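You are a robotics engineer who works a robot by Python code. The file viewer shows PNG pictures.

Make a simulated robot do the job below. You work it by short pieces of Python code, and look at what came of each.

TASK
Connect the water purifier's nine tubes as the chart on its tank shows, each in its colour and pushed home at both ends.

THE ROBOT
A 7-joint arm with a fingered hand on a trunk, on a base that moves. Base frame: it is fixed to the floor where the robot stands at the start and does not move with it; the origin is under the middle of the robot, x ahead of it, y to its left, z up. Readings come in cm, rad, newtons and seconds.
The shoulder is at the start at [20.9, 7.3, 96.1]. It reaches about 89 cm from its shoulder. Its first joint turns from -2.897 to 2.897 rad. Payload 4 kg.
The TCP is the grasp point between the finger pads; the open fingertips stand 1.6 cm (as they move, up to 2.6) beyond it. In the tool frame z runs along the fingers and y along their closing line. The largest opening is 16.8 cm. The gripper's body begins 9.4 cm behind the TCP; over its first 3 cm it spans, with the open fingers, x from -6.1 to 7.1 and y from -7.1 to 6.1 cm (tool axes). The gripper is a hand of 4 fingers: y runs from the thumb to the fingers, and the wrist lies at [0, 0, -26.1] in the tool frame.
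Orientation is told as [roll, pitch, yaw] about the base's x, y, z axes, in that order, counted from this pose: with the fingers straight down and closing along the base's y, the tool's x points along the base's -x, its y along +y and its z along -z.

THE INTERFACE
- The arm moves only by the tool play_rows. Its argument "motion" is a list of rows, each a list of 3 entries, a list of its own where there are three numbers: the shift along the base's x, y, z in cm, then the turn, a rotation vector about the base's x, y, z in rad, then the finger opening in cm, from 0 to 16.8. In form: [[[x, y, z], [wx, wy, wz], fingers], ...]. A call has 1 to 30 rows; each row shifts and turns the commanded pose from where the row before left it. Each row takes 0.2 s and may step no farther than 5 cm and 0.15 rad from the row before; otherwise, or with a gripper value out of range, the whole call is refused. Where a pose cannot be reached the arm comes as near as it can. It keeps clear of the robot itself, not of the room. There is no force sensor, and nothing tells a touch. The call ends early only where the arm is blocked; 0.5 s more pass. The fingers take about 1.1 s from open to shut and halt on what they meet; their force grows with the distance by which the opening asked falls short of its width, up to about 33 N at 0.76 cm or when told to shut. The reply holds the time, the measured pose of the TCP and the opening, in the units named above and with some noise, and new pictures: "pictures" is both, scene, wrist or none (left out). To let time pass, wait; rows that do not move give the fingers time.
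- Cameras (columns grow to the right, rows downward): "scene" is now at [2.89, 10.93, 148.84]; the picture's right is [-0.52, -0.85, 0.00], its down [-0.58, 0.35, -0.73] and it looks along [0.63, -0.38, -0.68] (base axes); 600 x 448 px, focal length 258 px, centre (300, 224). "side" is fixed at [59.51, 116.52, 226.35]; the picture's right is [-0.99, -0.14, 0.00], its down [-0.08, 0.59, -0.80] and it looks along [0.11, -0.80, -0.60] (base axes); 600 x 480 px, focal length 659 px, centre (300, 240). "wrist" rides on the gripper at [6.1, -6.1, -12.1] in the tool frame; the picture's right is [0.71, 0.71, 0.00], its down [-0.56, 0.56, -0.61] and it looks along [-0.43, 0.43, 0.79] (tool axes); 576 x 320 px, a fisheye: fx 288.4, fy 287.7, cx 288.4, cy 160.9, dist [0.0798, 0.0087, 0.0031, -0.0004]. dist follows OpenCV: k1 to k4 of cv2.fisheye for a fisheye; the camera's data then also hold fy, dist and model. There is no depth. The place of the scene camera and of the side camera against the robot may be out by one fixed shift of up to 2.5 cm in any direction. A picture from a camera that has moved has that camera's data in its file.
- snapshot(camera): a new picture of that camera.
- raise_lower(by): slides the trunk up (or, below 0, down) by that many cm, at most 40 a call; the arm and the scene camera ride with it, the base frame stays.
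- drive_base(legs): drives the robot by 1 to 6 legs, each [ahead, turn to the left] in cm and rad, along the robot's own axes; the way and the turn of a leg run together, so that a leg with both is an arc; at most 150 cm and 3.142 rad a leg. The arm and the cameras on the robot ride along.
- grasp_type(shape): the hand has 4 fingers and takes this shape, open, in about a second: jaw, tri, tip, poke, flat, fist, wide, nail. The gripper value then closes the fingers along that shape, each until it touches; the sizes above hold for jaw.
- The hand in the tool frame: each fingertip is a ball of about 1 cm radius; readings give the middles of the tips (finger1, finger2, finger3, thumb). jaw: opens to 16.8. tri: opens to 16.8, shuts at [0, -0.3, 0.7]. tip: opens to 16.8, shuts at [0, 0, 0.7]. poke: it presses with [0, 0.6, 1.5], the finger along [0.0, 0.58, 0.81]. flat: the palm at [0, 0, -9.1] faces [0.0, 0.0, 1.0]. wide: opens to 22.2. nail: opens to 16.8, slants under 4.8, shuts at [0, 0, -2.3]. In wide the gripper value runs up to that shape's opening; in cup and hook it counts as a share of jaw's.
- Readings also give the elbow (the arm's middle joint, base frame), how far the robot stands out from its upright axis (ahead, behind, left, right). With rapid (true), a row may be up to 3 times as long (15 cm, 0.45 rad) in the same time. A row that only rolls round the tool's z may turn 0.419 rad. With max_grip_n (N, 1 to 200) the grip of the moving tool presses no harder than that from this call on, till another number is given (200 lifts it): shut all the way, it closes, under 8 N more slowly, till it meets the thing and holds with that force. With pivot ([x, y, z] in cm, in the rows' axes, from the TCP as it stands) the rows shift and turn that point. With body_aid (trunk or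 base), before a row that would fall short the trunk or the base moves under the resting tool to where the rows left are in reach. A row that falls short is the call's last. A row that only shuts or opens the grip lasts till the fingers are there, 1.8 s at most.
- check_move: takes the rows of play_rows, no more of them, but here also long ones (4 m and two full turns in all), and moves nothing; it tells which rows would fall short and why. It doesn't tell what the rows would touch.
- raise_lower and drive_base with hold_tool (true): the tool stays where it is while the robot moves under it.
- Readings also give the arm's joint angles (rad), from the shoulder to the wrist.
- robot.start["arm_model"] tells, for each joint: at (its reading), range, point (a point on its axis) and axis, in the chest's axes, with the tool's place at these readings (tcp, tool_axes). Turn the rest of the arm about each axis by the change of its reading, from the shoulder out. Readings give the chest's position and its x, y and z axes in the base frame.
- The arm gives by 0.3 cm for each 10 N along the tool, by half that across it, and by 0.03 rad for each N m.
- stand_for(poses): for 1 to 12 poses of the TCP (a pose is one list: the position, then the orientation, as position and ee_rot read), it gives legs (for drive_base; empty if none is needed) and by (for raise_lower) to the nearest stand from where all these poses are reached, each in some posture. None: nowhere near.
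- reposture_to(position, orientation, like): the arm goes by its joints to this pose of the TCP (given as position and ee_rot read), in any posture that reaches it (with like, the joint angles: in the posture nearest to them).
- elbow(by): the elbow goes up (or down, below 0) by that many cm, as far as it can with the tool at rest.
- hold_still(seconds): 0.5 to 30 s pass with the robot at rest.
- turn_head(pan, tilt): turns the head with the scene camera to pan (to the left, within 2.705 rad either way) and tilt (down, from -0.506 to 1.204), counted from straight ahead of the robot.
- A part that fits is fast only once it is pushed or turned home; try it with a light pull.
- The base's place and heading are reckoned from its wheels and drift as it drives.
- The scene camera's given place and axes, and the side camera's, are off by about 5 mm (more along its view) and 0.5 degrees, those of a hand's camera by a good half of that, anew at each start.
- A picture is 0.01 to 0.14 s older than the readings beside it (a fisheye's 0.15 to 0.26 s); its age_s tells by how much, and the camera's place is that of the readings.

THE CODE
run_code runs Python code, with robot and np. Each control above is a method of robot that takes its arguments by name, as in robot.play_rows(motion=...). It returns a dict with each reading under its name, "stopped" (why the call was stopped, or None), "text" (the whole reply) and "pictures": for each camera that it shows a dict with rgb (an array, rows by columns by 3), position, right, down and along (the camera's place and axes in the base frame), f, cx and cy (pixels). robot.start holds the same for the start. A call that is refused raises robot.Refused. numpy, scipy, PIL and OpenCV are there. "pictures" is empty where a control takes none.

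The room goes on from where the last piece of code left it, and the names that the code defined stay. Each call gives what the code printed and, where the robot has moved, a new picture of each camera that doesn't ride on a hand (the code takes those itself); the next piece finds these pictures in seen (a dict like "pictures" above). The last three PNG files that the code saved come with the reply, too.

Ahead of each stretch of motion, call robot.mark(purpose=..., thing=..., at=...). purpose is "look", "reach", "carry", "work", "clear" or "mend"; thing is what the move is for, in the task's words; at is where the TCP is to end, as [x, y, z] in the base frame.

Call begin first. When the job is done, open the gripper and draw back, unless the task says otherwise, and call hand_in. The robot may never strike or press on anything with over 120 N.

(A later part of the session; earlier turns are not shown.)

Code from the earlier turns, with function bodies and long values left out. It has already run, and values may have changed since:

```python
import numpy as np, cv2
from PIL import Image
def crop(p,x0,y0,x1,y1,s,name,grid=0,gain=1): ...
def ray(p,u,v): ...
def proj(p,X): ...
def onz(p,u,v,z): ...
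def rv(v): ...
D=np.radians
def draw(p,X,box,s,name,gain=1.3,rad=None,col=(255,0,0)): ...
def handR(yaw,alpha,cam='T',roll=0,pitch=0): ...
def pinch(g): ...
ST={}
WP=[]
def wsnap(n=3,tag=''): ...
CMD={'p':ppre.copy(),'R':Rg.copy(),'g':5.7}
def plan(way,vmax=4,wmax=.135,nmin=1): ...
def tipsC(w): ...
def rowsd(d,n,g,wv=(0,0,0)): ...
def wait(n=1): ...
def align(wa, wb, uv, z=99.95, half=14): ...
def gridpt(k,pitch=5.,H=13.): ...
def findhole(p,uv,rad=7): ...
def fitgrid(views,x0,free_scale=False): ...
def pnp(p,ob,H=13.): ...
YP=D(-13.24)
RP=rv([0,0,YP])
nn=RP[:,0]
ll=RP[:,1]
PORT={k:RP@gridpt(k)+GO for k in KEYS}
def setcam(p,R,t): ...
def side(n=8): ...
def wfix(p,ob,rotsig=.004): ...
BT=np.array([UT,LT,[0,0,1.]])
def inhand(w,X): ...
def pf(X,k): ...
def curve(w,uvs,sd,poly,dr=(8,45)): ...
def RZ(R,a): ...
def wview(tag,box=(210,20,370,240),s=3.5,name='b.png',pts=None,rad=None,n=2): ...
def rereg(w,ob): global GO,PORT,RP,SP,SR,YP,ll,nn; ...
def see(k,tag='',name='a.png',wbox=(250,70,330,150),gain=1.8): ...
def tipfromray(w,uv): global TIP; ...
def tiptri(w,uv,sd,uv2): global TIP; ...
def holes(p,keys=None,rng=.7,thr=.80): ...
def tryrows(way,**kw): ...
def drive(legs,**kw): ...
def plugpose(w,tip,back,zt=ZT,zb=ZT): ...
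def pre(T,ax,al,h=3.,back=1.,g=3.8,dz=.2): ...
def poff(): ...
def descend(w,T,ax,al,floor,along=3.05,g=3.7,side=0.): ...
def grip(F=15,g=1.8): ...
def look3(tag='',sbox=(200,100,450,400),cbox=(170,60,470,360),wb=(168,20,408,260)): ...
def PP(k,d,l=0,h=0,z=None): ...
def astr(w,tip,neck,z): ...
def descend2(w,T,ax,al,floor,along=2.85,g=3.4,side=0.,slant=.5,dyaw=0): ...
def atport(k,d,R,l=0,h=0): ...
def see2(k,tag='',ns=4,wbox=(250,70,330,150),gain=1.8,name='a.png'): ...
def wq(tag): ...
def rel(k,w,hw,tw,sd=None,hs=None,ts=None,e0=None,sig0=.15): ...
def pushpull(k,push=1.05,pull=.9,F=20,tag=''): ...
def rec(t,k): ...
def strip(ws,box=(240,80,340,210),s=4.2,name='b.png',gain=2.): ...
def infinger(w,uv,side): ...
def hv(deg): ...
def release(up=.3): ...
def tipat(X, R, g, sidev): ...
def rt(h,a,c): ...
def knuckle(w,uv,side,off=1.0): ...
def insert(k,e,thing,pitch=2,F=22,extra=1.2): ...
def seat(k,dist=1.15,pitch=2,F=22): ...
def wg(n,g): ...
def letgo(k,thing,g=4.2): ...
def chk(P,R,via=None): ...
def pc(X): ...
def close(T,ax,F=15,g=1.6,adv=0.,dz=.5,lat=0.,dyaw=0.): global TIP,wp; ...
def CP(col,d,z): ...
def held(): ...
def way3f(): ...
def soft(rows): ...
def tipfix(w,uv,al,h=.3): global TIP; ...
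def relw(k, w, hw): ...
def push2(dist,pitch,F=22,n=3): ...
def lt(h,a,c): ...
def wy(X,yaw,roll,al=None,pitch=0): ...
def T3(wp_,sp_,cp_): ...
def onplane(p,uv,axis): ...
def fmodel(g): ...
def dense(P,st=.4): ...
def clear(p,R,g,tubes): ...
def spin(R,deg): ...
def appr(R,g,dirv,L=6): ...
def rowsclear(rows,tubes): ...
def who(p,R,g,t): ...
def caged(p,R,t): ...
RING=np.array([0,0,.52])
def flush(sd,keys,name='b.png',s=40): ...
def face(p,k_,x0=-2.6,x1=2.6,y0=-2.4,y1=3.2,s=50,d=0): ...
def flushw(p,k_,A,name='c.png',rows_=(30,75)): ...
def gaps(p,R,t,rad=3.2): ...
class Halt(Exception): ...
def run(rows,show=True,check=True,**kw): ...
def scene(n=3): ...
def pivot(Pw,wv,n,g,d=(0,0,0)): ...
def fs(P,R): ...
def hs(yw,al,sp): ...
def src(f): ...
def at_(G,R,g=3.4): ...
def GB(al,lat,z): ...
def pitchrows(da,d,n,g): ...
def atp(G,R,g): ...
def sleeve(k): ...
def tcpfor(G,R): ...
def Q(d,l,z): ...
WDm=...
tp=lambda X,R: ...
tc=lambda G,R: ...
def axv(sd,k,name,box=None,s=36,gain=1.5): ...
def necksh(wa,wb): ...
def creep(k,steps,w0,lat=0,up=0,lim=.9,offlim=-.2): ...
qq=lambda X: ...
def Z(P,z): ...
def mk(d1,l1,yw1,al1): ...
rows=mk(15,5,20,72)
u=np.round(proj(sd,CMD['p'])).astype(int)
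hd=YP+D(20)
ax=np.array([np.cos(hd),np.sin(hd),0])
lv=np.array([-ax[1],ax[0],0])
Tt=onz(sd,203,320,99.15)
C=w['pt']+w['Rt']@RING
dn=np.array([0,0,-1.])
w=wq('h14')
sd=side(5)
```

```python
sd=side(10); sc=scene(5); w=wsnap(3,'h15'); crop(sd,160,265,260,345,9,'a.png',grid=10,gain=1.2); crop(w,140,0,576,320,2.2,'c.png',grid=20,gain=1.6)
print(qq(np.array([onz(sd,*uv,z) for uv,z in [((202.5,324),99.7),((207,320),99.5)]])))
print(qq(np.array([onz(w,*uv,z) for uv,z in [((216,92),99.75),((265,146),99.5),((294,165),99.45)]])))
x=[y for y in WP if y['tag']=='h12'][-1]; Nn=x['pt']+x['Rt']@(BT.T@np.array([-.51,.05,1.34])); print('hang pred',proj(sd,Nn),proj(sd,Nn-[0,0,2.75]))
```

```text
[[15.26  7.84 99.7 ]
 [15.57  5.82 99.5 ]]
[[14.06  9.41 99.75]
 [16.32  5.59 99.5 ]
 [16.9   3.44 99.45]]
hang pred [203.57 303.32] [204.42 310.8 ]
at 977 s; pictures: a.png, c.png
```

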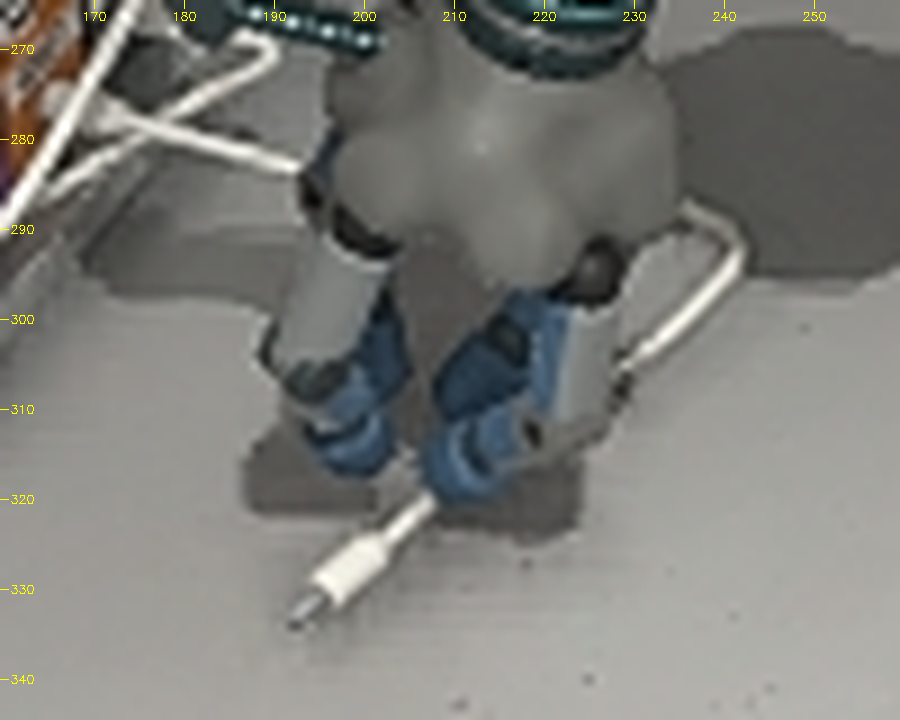

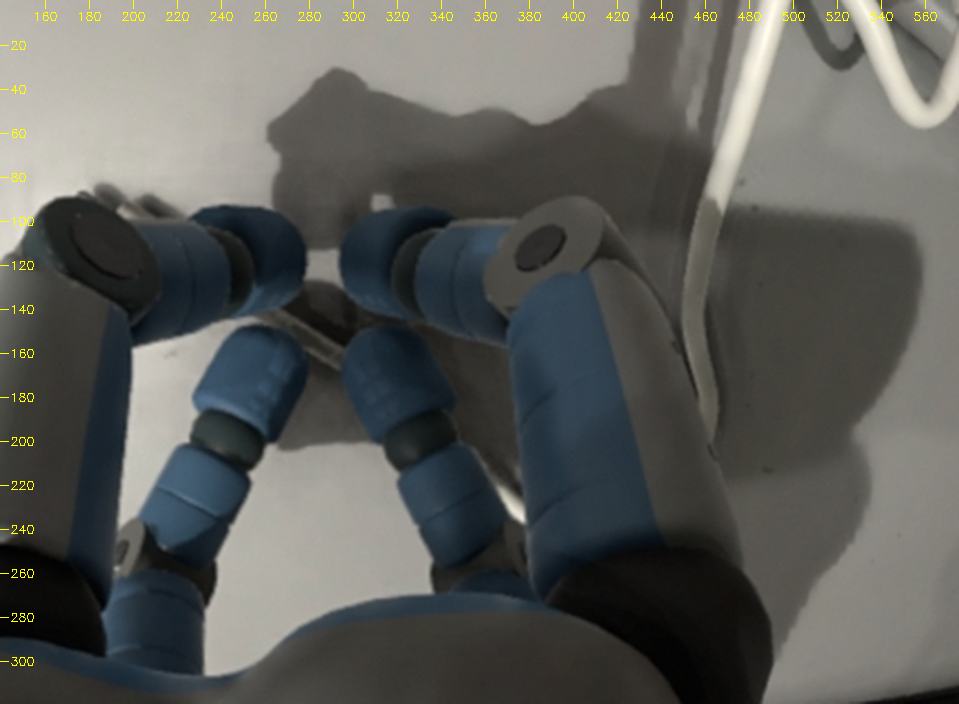

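```python
def chk(way,**kw):
    rows=plan(way,**kw); t=robot.check_move(motion=rows[:30])['text']; return 'ok' if t.startswith('every row') else t[:110]+f' /{len(rows)}'
for yw in (55,65,75):
    R1=handR(YP+D(yw),D(45))
    print(yw,'pinch',chk([(at_(Q(16,6,102),R1),R1,3.4),(at_(Q(16,6.8,100),R1),R1,3.4)]))
    for d_,al in [(16,70),(16,76),(18,76),(20,82)]:
        R2=handR(YP+D(yw),D(al)); print('   ',d_,al,chk([(at_(Q(16,6.8,100),R1),R1,3.4),(at_(Q(d_,6.8,105),R2),R2,3.4),(at_(Q(d_,6.8,101),R2),R2,3.4)]))
print(ST['joint angles'] if 'joint angles' in ST else [k for k in ST], [j['range'] for j in robot.start['arm_model']['joints']] if 'joints' in robot.start['arm_model'] else robot.start['arm_model'])
```

```text
55 pinch ok
    16 70 would fall short: row 9, 10 (row 9: the arm can't take that pose from this posture; short by 0.5 cm and 0.035  /11
    16 76 would fall short: row 10, 11 (row 10: the arm can't take that pose from this posture; short by 1.2 cm and 0.12 /12
    18 76 would fall short: row 10 (row 10: the arm can't take that pose from this posture; short by 0.8 cm and 0.087 ra /12
    20 82 would fall short: row 11 (row 11: the arm can't take that pose from this posture; short by 0.9 cm and 0.122 ra /13
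65 pinch ok
    16 70 would fall short: row 10 (row 10: the arm can't take that pose from this posture; short by 1.5 cm and 0.122 ra /12
    16 76 would fall short: row 10, 11 (row 10: the arm can't take that pose from this posture; short by 1.0 cm and 0.07 /13
    18 76 would fall short: row 10, 11 (row 10: the arm can't take that pose from this posture; short by 0.5 cm and 0.03 /13
    20 82 would fall short: row 11, 12 (row 11: the arm can't take that pose from this posture; short by 1.1 cm and 0.08 /14
75 pinch ok
    16 70 would fall short: row 10, 11 (row 10: the arm can't take that pose from this posture; short by 1.4 cm and 0.10 /13
    16 76 would fall short: row 10, 11, 12 (row 10: the arm can't take that pose from this posture; short by 0.6 cm and  /14
    18 76 would fall short: row 10, 11, 12 (row 10: the arm can't take that pose from this posture; short by 0.4 cm and  /14
    20 82 would fall short: row 11, 12, 13 (row 11: the arm can't take that pose from this posture; short by 1.5 cm and  /15
[-1.042, 0.288, 0.815, 0.815, 0.007, 1.201, 2.346] {'at': [-0.45815, 0.037, -0.26337, 1.62281, 0.0, 1.78233, -1.14982], 'range': [[-2.86234, 2.86234], [-2.35619, 2.35619], [-1.46608, 2.05949], [0.03491, 2.56563], [-1.46608, 1.46608], [-2.00713, 2.00713], [-3.00197, 3.00197]], 'point': [[6.0, -0.01, -15.97], [20.89, 7.33, -7.97], [20.89, 7.33, 0.01], [17.82, 5.95, 26.27], [36.01, 14.1, 34.22], [42.69, 17.09, 35.79], [42.69, 17.09, 28.79]], 'axis': [[0.0, 0.0001, -1.0], [0.0, 0.0001, -1.0], [-0.4087, 0.9127, 0.0001], [-0.4087, 0.9127, 0.0001], [0.1915, 0.0859, -0.9777], [-0.4088, 0.9126, 0.0001], [0.0, 0.0001, -1.0]], 'slides': [False, False, False, False, False, False, False], 'tcp': [42.69, 17.09, 9.71], 'tool_axes': [[-1.0, 0.0, 0.0], [0.0, 1.0, 0.0001], [0.0, 0.0001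, -1.0]]}
at 977 s; pictures: scene, side
```

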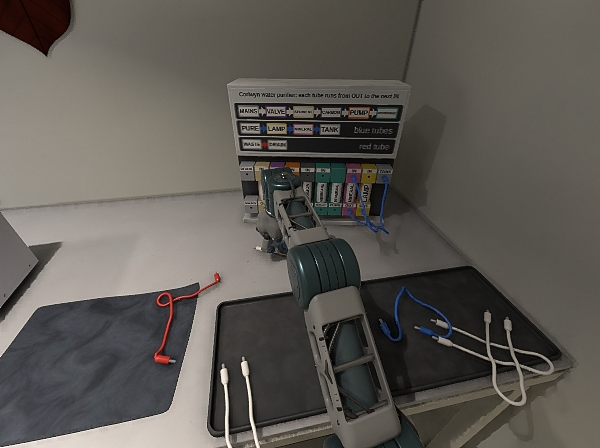

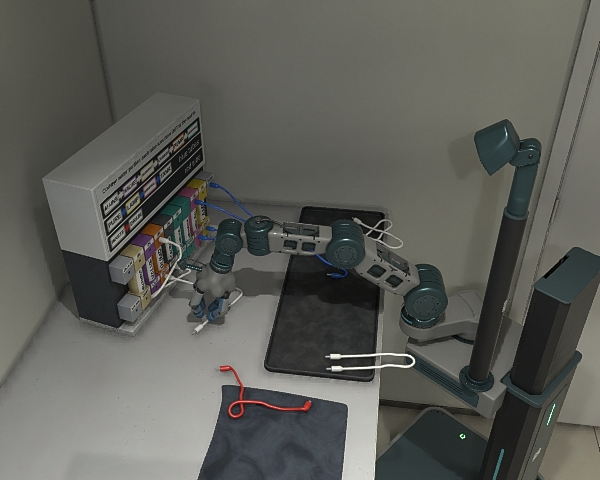

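```python
N=Q(15.9,7.6,99.7); hd=YP+D(72); ax=np.array([np.cos(hd),np.sin(hd),0]); lv=np.array([-ax[1],ax[0],0]); off=-.4*ll
Rm=handR(YP+D(42),D(58)); Rn=handR(YP+D(68),D(44))
way=[(at_(Q(16.3,5,102.6),Rm,3.4),Rm,3.4),(at_(Z(N-1.8*ax-off,101.5),Rn,3.4),Rn,3.4)]
rows=plan(way,vmax=2); rows=[[a,b,3.4] if i else [a,b,1.9] for i,(a,b,c) in enumerate(rows)]; print(len(rows),rowsclear(rows,{'wd':dense(WDm)}))
robot.mark(purpose='mend',thing='white tube just behind its plug',at=list(way[-1][0]))
run(rows,show=False); w=wview('i1',box=(210,60,370,240),s=4); print(qq(tipsC(w)))
```

```text
9 {'wd': 5.9, 'tab': 1.4, 'face': 9.2}
[[ 13.74   7.6  104.21]
 [ 14.69   5.22 101.51]
 [ 18.12   6.6  101.47]
 [ 17.18   9.04 104.09]]
at 980 s; pictures: scene, side, b.png
```

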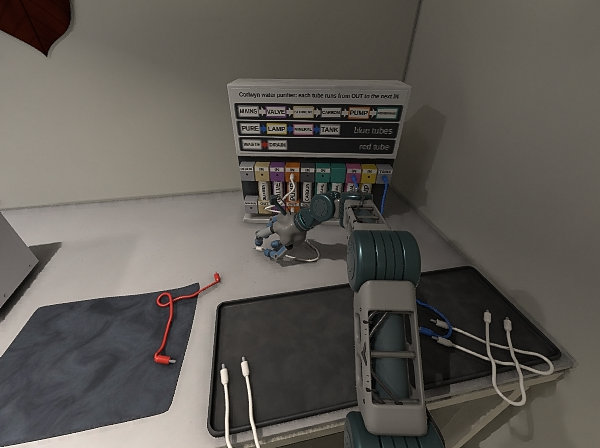

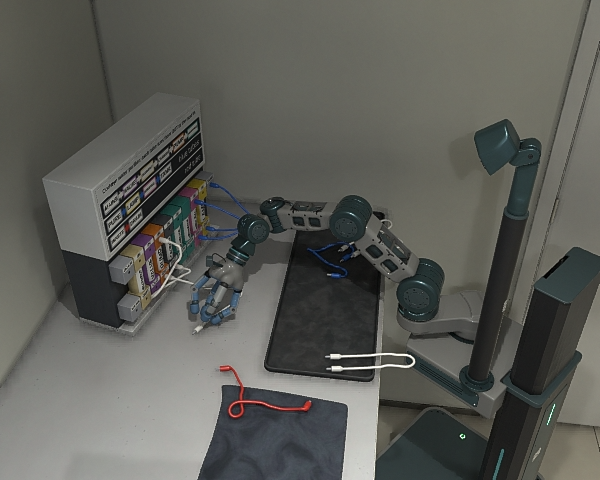

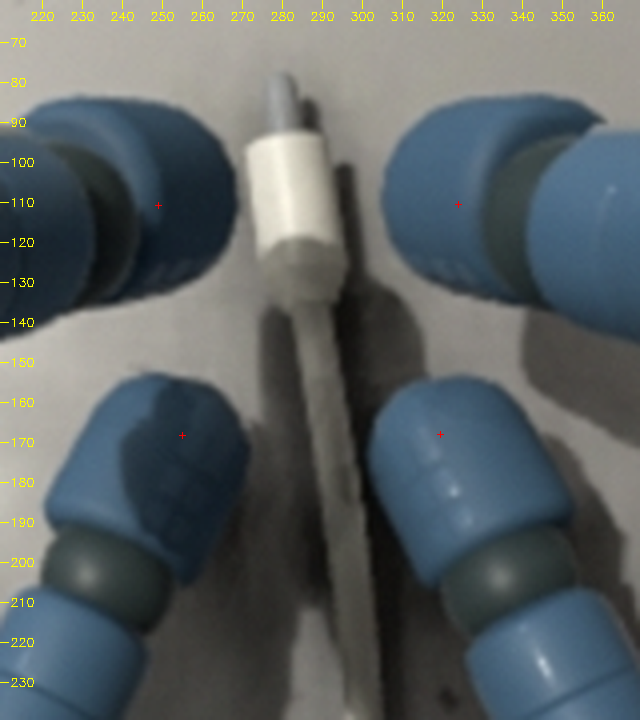

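```python
def neckpinch(w,uvn,uvt,back=1.1,zt=0.,tag='np',dyaw=None):
    N=onz(w,*uvn,99.7+zt); B=onz(w,*uvt,99.5+zt); a=N-B; a[2]=0; a/=np.linalg.norm(a); P=N-back*a
    m=tipsC(w)[1:3].mean(0); g0=CMD['g']; off=m-(CMD['p']+CMD['R']@pinch(g0)); off[2]=0; z=CMD['R'][:,2]; dy=(np.arctan2(a[1],a[0])-np.arctan2(z[1],z[0])+np.pi)%(2*np.pi)-np.pi
    dy=np.clip(dy,-.12,.12) if dyaw is None else D(dyaw); R=rv([0,0,dy])@CMD['R']; print('neck',qq(N),'dyaw',np.degrees(dy).round(1),'move',(P-m).round(2))
    p1=at_(Z(P-off,100.15+zt),R,g0); p2=at_(Z(P-off,99.88+zt),R,.5); d0=p1-CMD['p']; d1=p2-p1
    run(rowsd(d0*[.75,.75,.4],1,g0,(0,0,dy*.7))+rowsd(d0*[.25,.25,.6],1,g0,(0,0,dy*.3))+rowsd(d1*.5,1,2.0)+rowsd(d1*.5,1,.5)+wg(2,.5),max_grip_n=10,show=False,check=False); held()
    w=wview(tag,box=(210,60,370,240),s=4); print(qq(tipsC(w)),(np.array(ST['fingertips'])@BT.T).round(2).tolist()); return w
w=neckpinch(w,(286.5,135),(293,175),back=1.05,tag='i2')
```

```text
neck [[15.57  8.1  99.7 ]] dyaw 6.9 move [ 0.86  1.   -1.79]
t 981.3 d 1.83 g 0.82
[[ 15.09   7.95 101.27]
 [ 15.12   6.91 100.04]
 [ 16.92   7.26 100.06]
 [ 16.47   8.32 101.27]] [[0.73, -0.67, 0.5], [-0.86, -0.91, 0.63], [-0.94, 0.91, 0.51], [0.73, 0.76, 0.5]]
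at 981 s; pictures: scene, side, b.png
```

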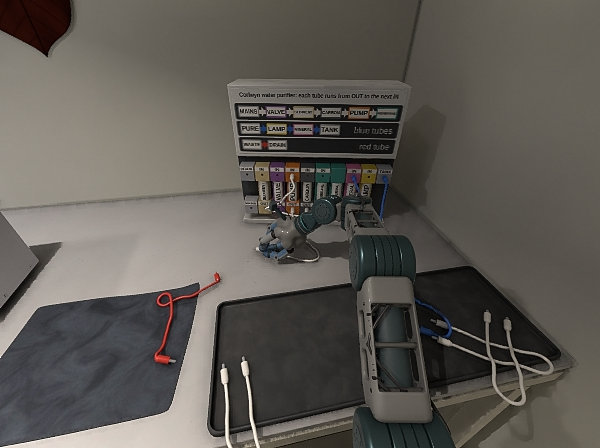

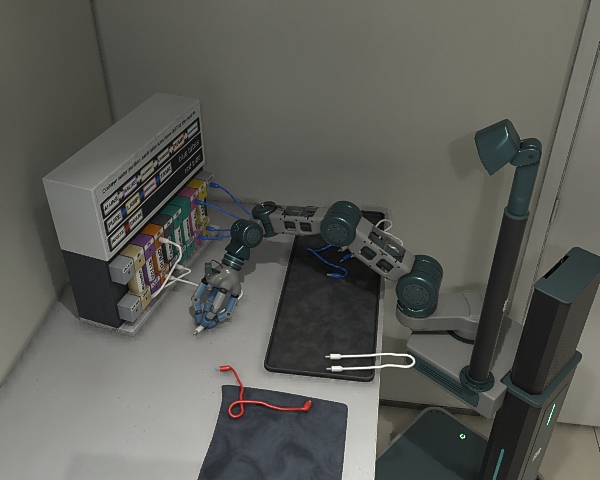

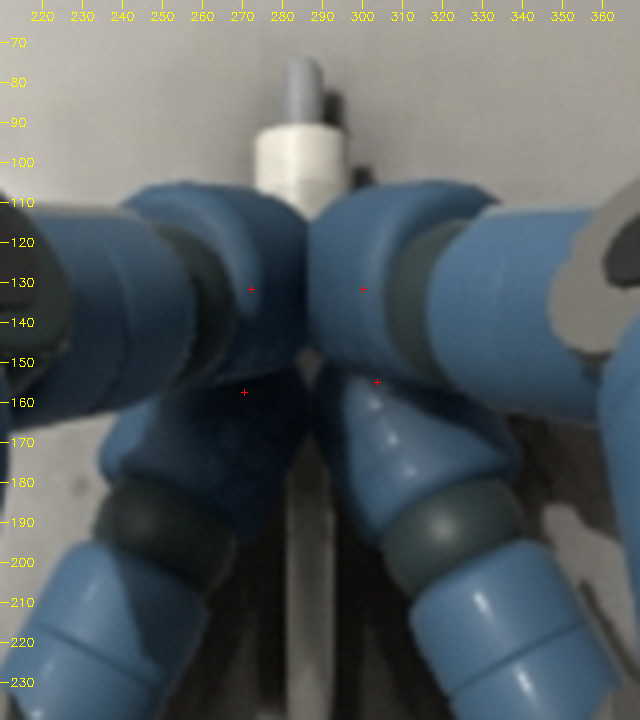

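```python
x=[y for y in WP if y['tag']=='g7'][-1]; print('plinth foot',qq(np.array([onz(x,*uv,99.1) for uv in [(200,70),(290,65),(360,62)]])))
T=onz(w,285.5,73.5,99.75); a=CMD['R'][:,2].copy(); a[2]=0; a/=np.linalg.norm(a); NK=w['Rt'].T@(T-4.17*a-w['pt']); print('neck in hand',BT@NK)
off=w['pt']-CMD['p']; off[2]=0; print(off@RP)
def nk(d_,l_,z_,yw,al): R_=handR(YP+D(yw),D(al)); return (Q(d_,l_,z_)-off-R_@NK,R_,.5)
way=[nk(15.2,8,101.6,72,44),nk(12,7.3,103.9,50,43),nk(6.5,6.3,104.1,20,42),nk(3.1,6.2,103.6,8,42)]
rows=plan(way,vmax=2.5); print(len(rows),rowsclear(rows,{'wd':dense(WDm)}))
robot.mark(purpose='carry',thing='white plug, to prop its tip in the corner of the plinth',at=list(nk(3.2,6,102.1,8,44)[0]))
run(rows,show=False); held()
rows=plan([nk(3.3,6.17,103.15,8,42),nk(4.4,6.0,102.92,8,43),nk(5.6,5.85,102.25,8,44)],vmax=1.)
run(rows,show=False); run(plan([nk(3.9,6.08,102.15,8,44)],vmax=.9),show=False); held()
w=wview('i3',box=(210,40,370,220),s=4); sd=side(6); u=np.round(proj(sd,CMD['p'])).astype(int); crop(sd,u[0]-25,u[1]-25,u[0]+35,u[1]+25,14,'a.png',grid=5,gain=1.3); print(qq(tipsC(w)))
```

```text
plinth foot [[-0.26 10.83 99.1 ]
 [-0.17  4.43 99.1 ]
 [-0.28 -0.57 99.1 ]]
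neck in hand [-0.49  0.1   1.43]
[-0.12 -0.23  0.  ]
11 {'wd': -1.1, 'tab': 0.3, 'face': 1.5}
t 984.0 d 1.83 g 0.77
t 986.2 d 1.83 g 0.77
[[  3.36   5.2  103.52]
 [  4.33   4.82 102.3 ]
 [  4.72   6.61 102.31]
 [  3.56   6.62 103.52]]
at 986 s; pictures: scene, side, b.png, a.png
```

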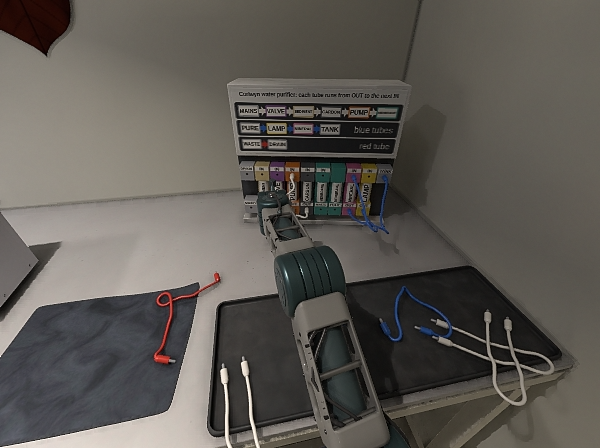

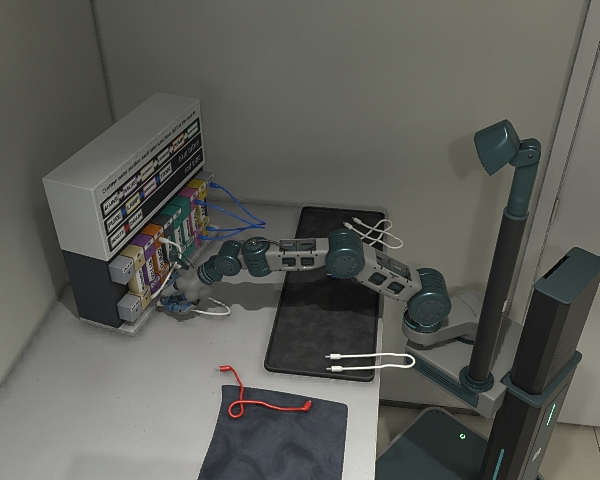

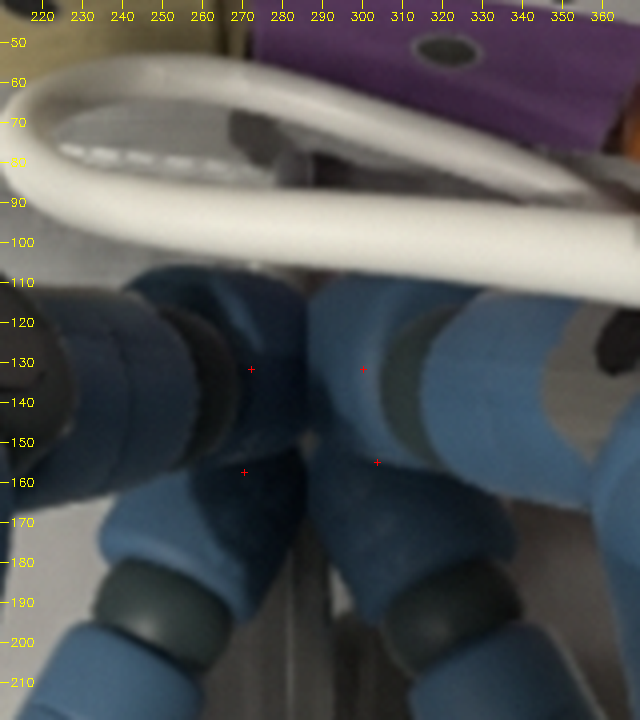

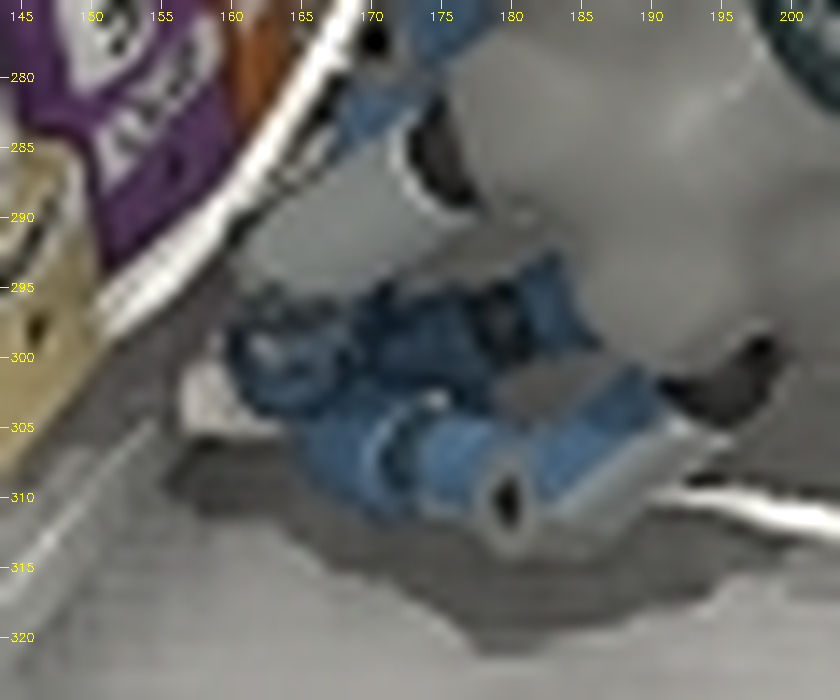

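```python
def onl(p,u,v,l_):
    o,d=ray(p,u,v); return o+d*(l_-(o-PORT['b3'])@ll)/(d@ll)
print(qq(onl(sd,157,302.5,6.4)),qq(w['pt']+w['Rt']@NK))
Nk=w['pt']+w['Rt']@NK; o,d=ray(w,283,77); ts=np.arange(15,25,.02); X=o+np.outer(ts,d); e=np.linalg.norm(X-Nk,axis=1)-4.05; print(qq(X[np.where(np.diff(np.sign(e)))[0]]))
w=wsnap(4,'i3b'); crop(w,240,50,330,125,10,'b.png',grid=10,gain=1.5)
sd=side(14); crop(sd,146,290,176,315,28,'a.png',grid=2,gain=1.5)
```

```text
[[  0.51   6.4  101.55]] [[  3.64   5.93 102.  ]]
[[ -0.33   6.66 101.78]]
at 986 s; pictures: b.png, a.png
```

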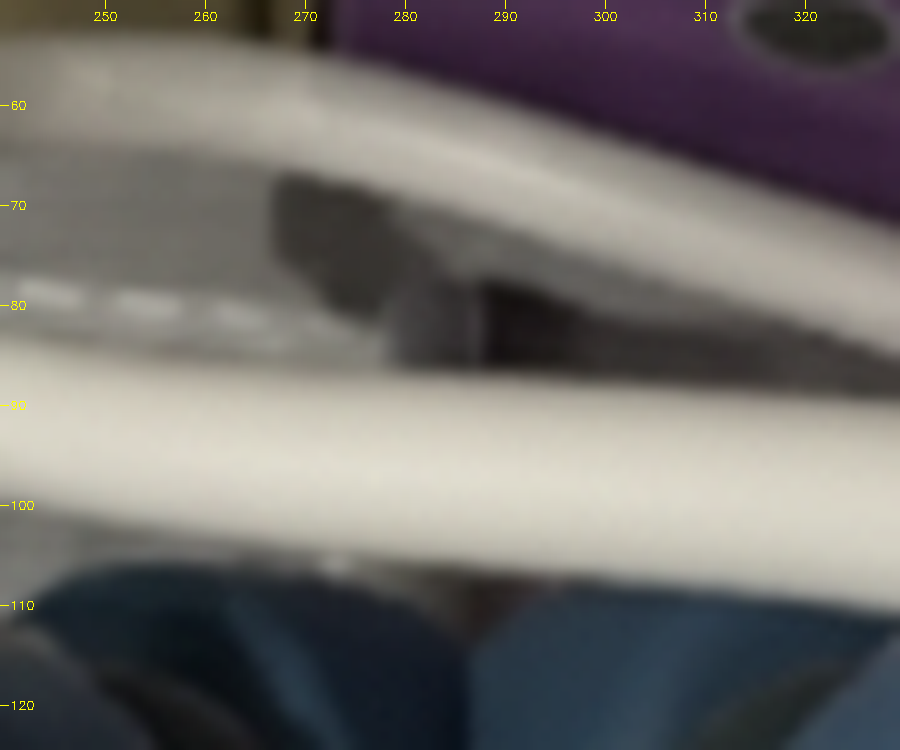

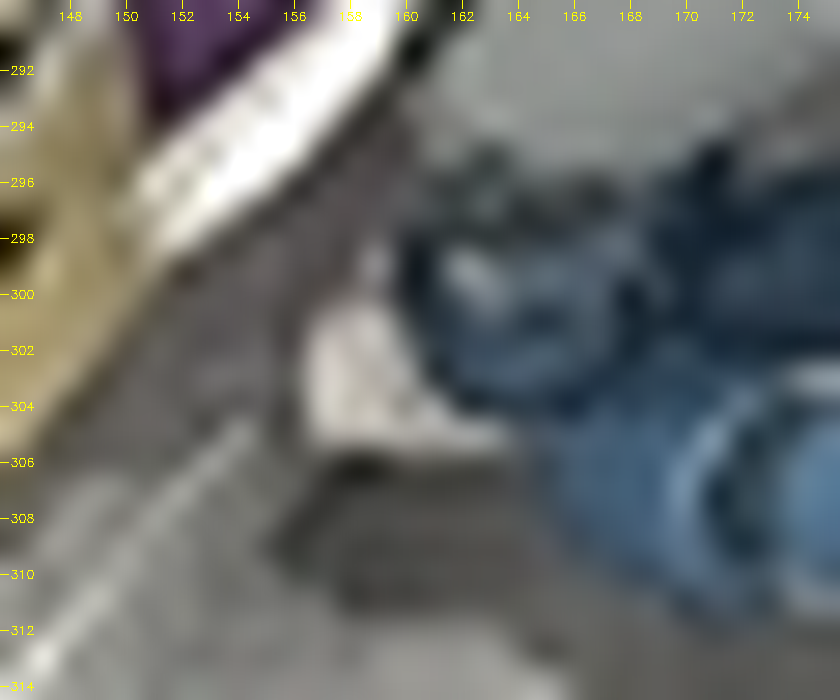

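```python
run(rowsd(-nn*2.4+[0,0,.8],3,.5)+wait(3),show=False); held()
w=wview('i4',box=(210,40,370,220),s=4); sd=side(6); u=np.round(proj(sd,CMD['p'])).astype(int); crop(sd,u[0]-25,u[1]-25,u[0]+35,u[1]+25,14,'a.png',grid=5,gain=1.3); print(qq(tipsC(w)))
```

```text
t 987.7 d 1.83 g 0.77
[[  5.91   5.4  104.58]
 [  6.87   5.02 103.35]
 [  7.27   6.81 103.36]
 [  6.11   6.82 104.57]]
at 988 s; pictures: scene, side, b.png, a.png
```

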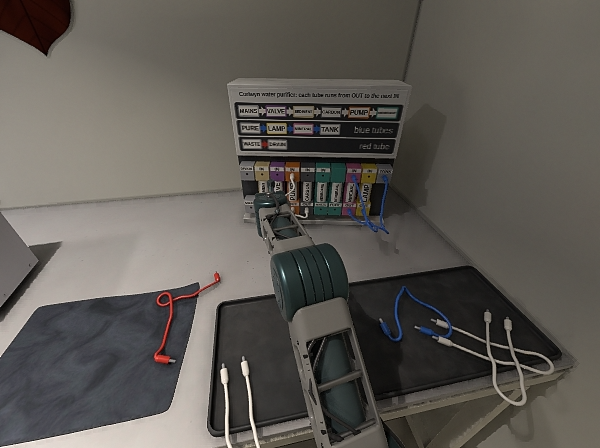

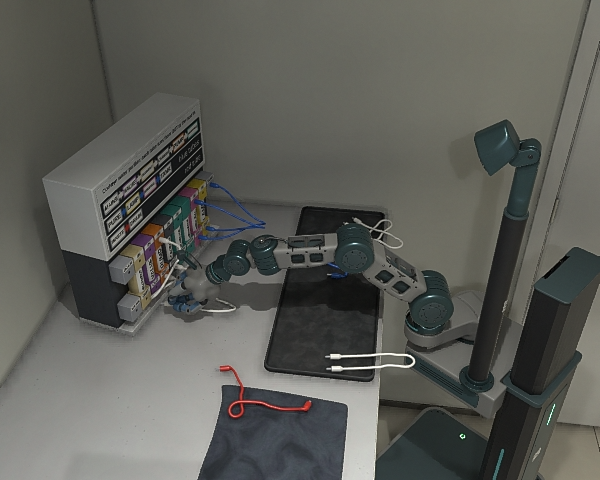

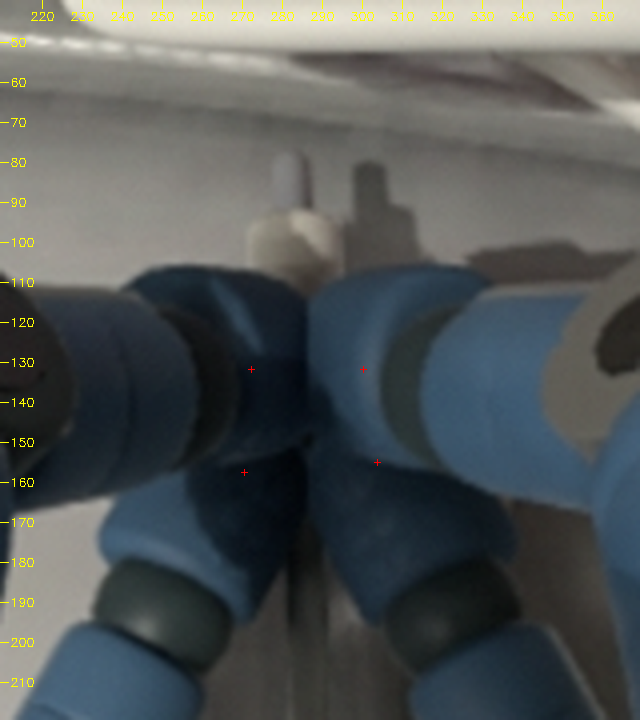

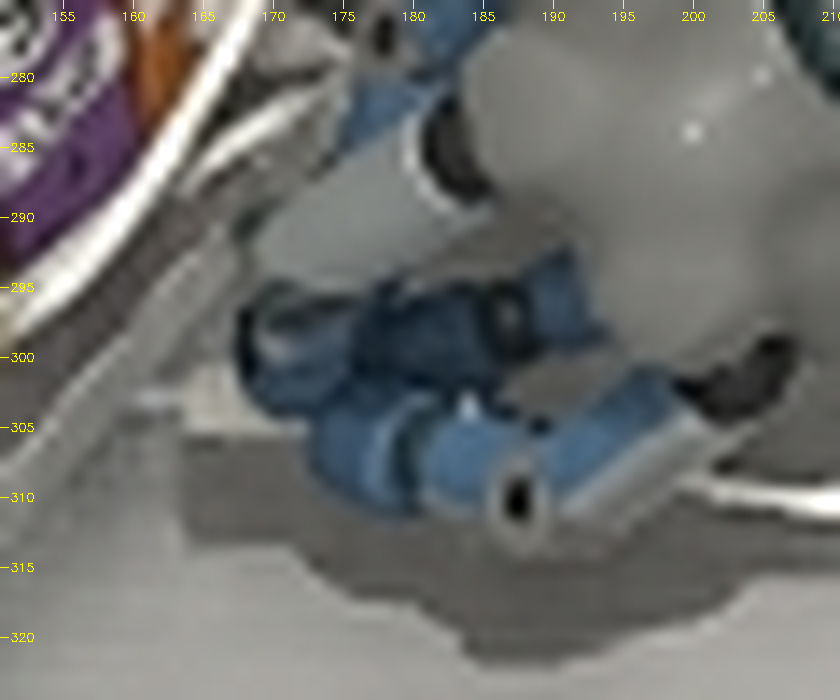

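```python
def tipray(w,uv,L=4.17):
    Nk=w['pt']+w['Rt']@NK; o,d=ray(w,*uv); ts=np.arange(12,26,.005); X=o+np.outer(ts,d); e=np.linalg.norm(X-Nk,axis=1)-L; i=np.where(np.diff(np.sign(e)))[0]
    if len(i)==0: i=[np.abs(e).argmin()]
    return X[i],Nk
w=wsnap(4,'i4b'); crop(w,262,65,305,120,14,'b.png',grid=5,gain=1.5); sd=side(16); crop(sd,154,293,180,313,32,'a.png',grid=2,gain=1.4)
X,Nk=tipray(w,(282,77)); print(qq(X),qq(Nk),proj(sd,X),proj(sd,Nk))
for x in X:
    a=(x-Nk)/4.17; print(np.degrees(np.arcsin(a[2])),proj(sd,Nk+2.75*a))
x=[y for y in WP if y['tag']=='i2'][-1]; crop(x,262,65,305,120,14,'c.png',grid=5,gain=1.2)
```

```text
[[  3.88   6.61 106.49]
 [  2.12   6.94 102.62]] [[  6.19   6.13 103.05]] [[165.07 292.35]
 [160.56 302.18]] [174.83 302.71]
55.59018601859731 [168.41 295.9 ]
-6.030013992629929 [165.41 302.36]
at 988 s; pictures: b.png, a.png, c.png
```

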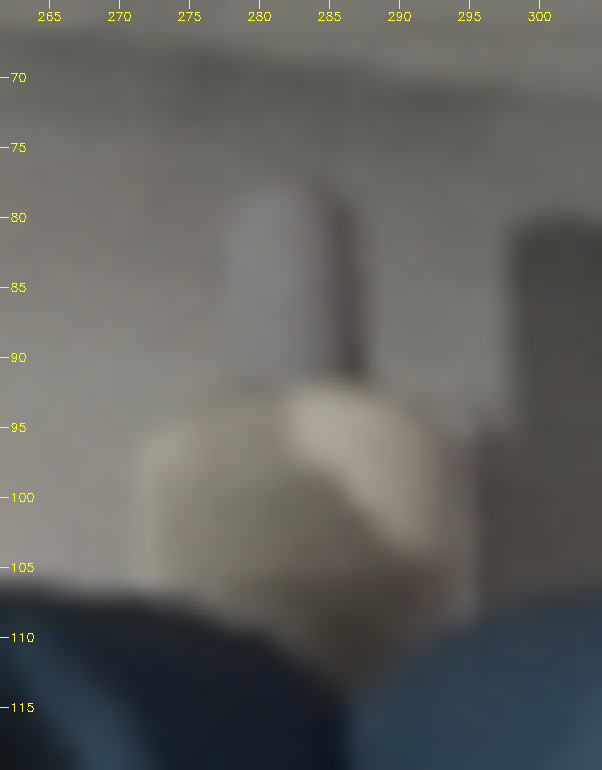

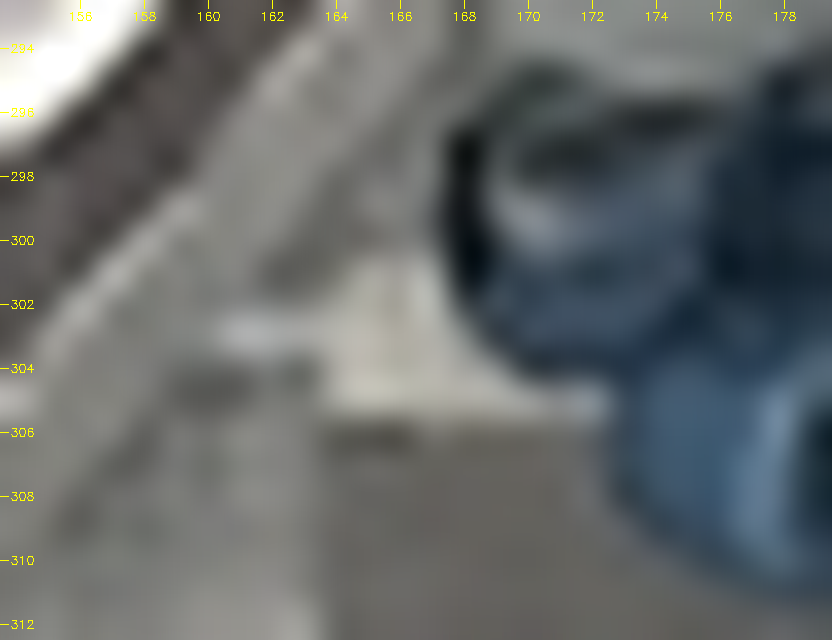

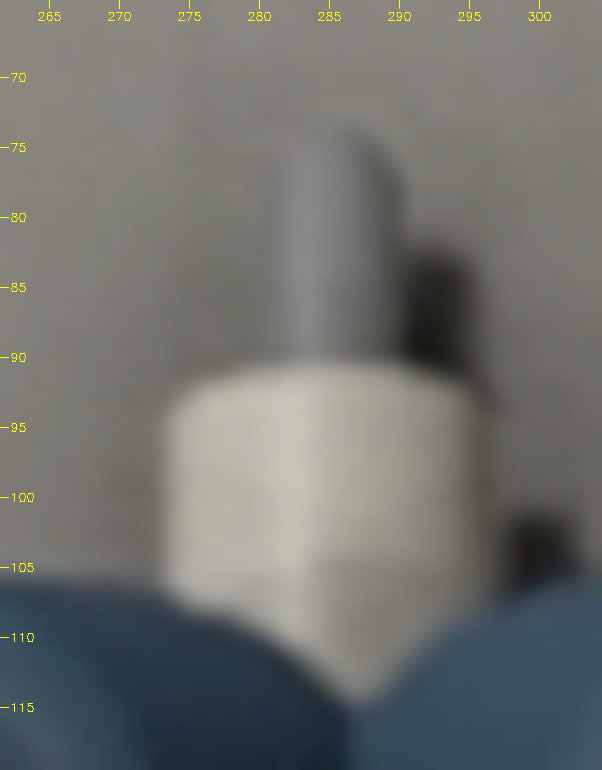

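```python
a=(X[1]-Nk)/4.17; axh=w['Rt'].T@a; TIP=NK+4.05*axh; print(BT@TIP,BT@axh)
def alignR(axh,roll=0,dp=0):
    b=BT@axh; al=np.arctan2(b[0],b[2]); R=handR(YP,al+D(dp),roll=D(roll)); v=RP.T@R@axh; return rv([0,0,-np.arctan2(v[1],v[0])])@R
Rf=alignR(axh,7); print(RP.T@Rf@axh)
way=[]
for (d_,l_,z_,yw,al,rl) in [(5.5,6,105,8,42,0),(9,2,110,6,40,2),(8.5,-4,115,2,39,5),(4.5,-9.2,118.6,-2,38,7)]:
    R_=handR(YP+D(yw),D(al),roll=D(rl)); way.append((tp(Q(d_,l_,z_),R_),R_,.5))
way.append((atport('t5',1.3,Rf,l=.1),Rf,.5))
rows=plan(way,vmax=2.2); print(len(rows),rowsclear(rows,{'wd':dense(WDm)}))
robot.mark(purpose='carry',thing='plug of the white tube for MEMBRANE IN',at=list(way[-1][0]))
run(rows+wait(1),show=False); held()
w,sd=see2('t5','pre t5',ns=8,wbox=(250,40,330,130)); axv(sd,'t5','b.png')
```

```text
[2.   0.32 4.62] [0.61 0.06 0.79]
[ 1.   -0.    0.01]
15 {'wd': 2.2, 'tab': 3.4, 'face': 4.1}
t 991.3 d 1.83 g 0.77
pre t5 ['t2', 't4', 't5', 't8'] res 0.16 tip [-1.19 -0.13  0.16] off cmd [ 0.12 -0.22  0.19] chest [ 0.1  -0.02  0.05] g 0.77 [[0.73, -0.67, 0.5], [-0.86, -0.91, 0.63], [-0.94, 0.91, 0.51], [0.73, 0.76, 0.5]]
at 991 s; pictures: scene, side, a.png, b.png
```

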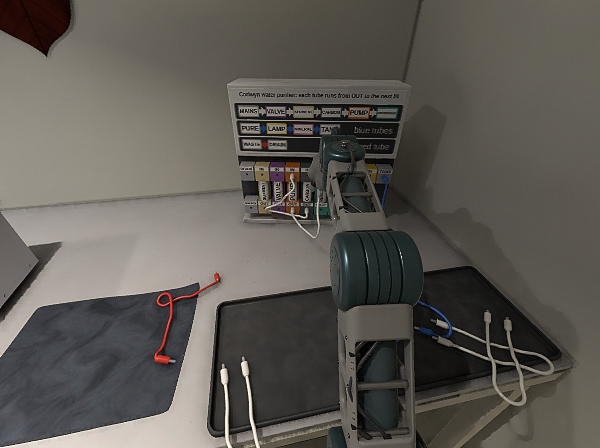

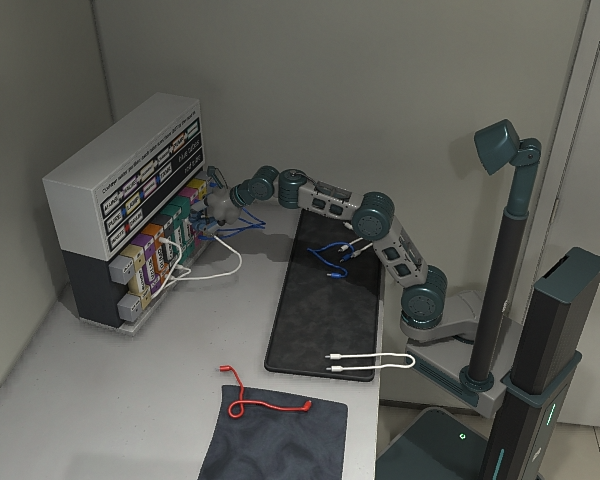

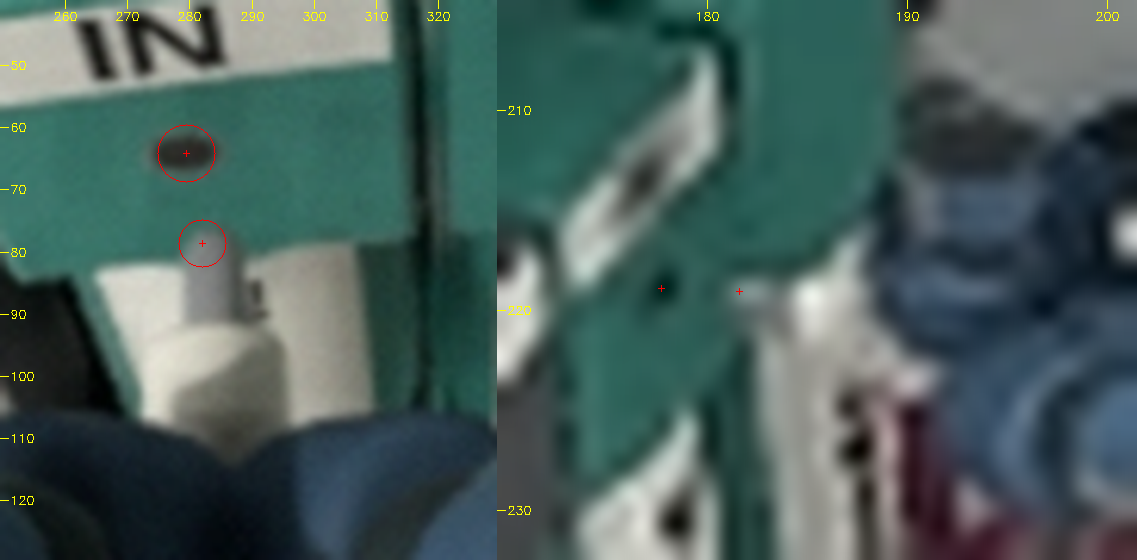

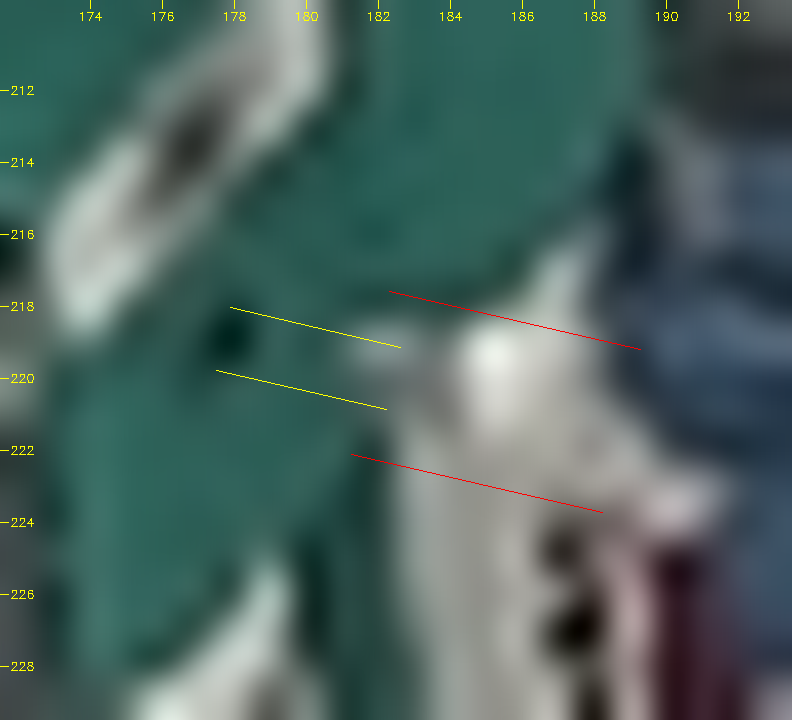

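```python
run(rowsd(RP@np.array([.7,.21,-.03]),2,.5)+wait(1),show=False,check=False); held()
w,sd=see2('t5','near t5',ns=14,wbox=(255,50,315,120)); axv(sd,'t5','b.png',gain=1.8)
```

```text
t 992.2 d 1.83 g 0.77
near t5 ['t2', 't4', 't5', 't8'] res 0.15 tip [-0.44  0.14  0.01] off cmd [ 0.17 -0.16  0.07] chest [ 0.14 -0.02  0.05] g 0.77 [[0.73, -0.67, 0.5], [-0.86, -0.91, 0.63], [-0.94, 0.91, 0.51], [0.73, 0.76, 0.5]]
at 992 s; pictures: scene, side, a.png, b.png
```

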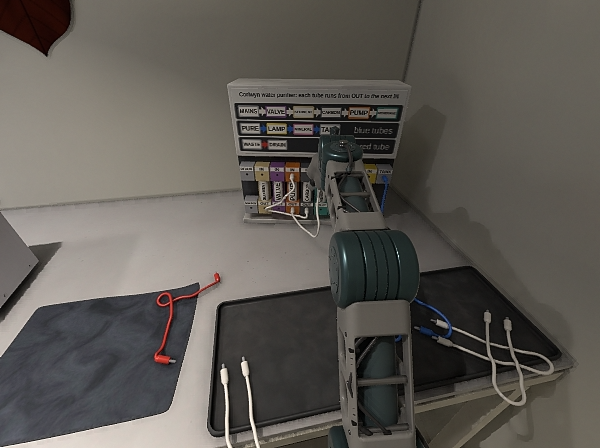

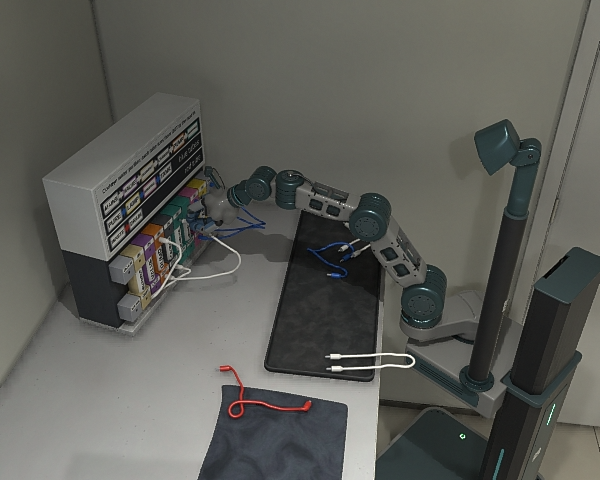

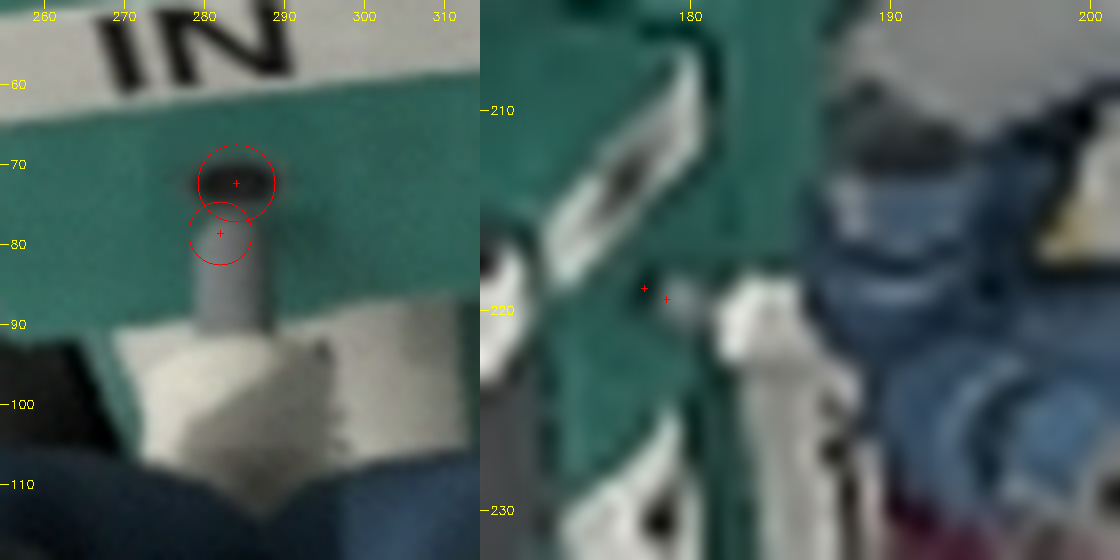

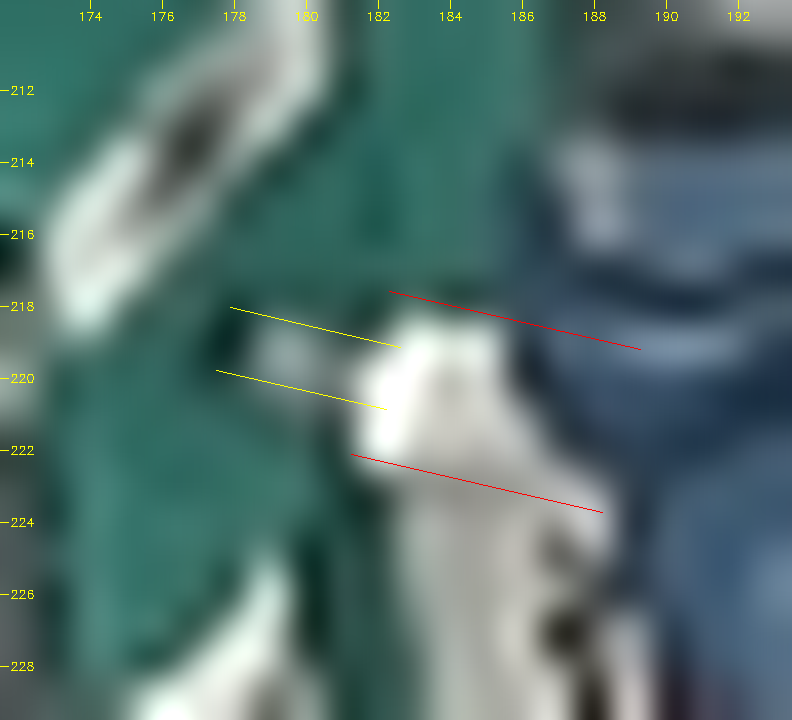

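```python
def slsh(wa,wb):
    f=lambda w_: cv2.resize(w_['rgb'][82:116,266:302].astype(np.float32).min(2),None,fx=5,fy=5,interpolation=cv2.INTER_CUBIC)
    a,b=f(wa),f(wb); c=cv2.matchTemplate(b,a[25:115,25:155],cv2.TM_CCOEFF_NORMED); iy,ix=np.unravel_index(c.argmax(),c.shape); return (ix-25)/5,(iy-25)/5,round(float(c.max()),2)
def feed(k,steps,w0,lat=0,up=0,lim=2.5,offlim=-.3):
    ws=[w0]; o0=(RP.T@(w0['pt']-CMD['p']))[0]
    for i,s in enumerate(steps):
        run(rowsd(RP@np.array([s,lat*(i==0),up*(i==0)]),1,CMD['g']),show=False,check=False); w_=wsnap(2,'feed'); ws.append(w_)
        sh=slsh(w0,w_); f=np.array(ST['fingertips']); o=(RP.T@(w_['pt']-CMD['p'])); d=np.linalg.norm(f[1]-f[2])
        print('step',s,'shift',sh,'d',round(d,2),'off',o.round(2),'tip',pf(w_['pt']+w_['Rt']@TIP,k).round(2))
        if max(abs(sh[0]),abs(sh[1]))>lim or o[0]-o0<offlim: break
    im=np.hstack([np.array(Image.fromarray(np.clip(x['rgb'][55:125,264:304]*1.6,0,255).astype(np.uint8)).resize((40*6,70*6),Image.LANCZOS)) for x in ws]); Image.fromarray(im).save('a.png'); return ws[-1]
robot.mark(purpose='work',thing='plug of the white tube into MEMBRANE IN',at=list(CMD['p']+nn*1.7))
w0=wq('e6'); w=feed('t5',[.35,.3,.3,.3],w0,up=.15); sd=side(8); axv(sd,'t5','b.png',gain=1.8)
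```

```text
step 0.35 shift (np.float64(-0.8), np.float64(2.6), 0.84) d 1.83 off [ 0.09 -0.45  0.05] tip [-0.17 -0.15  0.14]
at 994 s; pictures: scene, side, a.png, b.png
```

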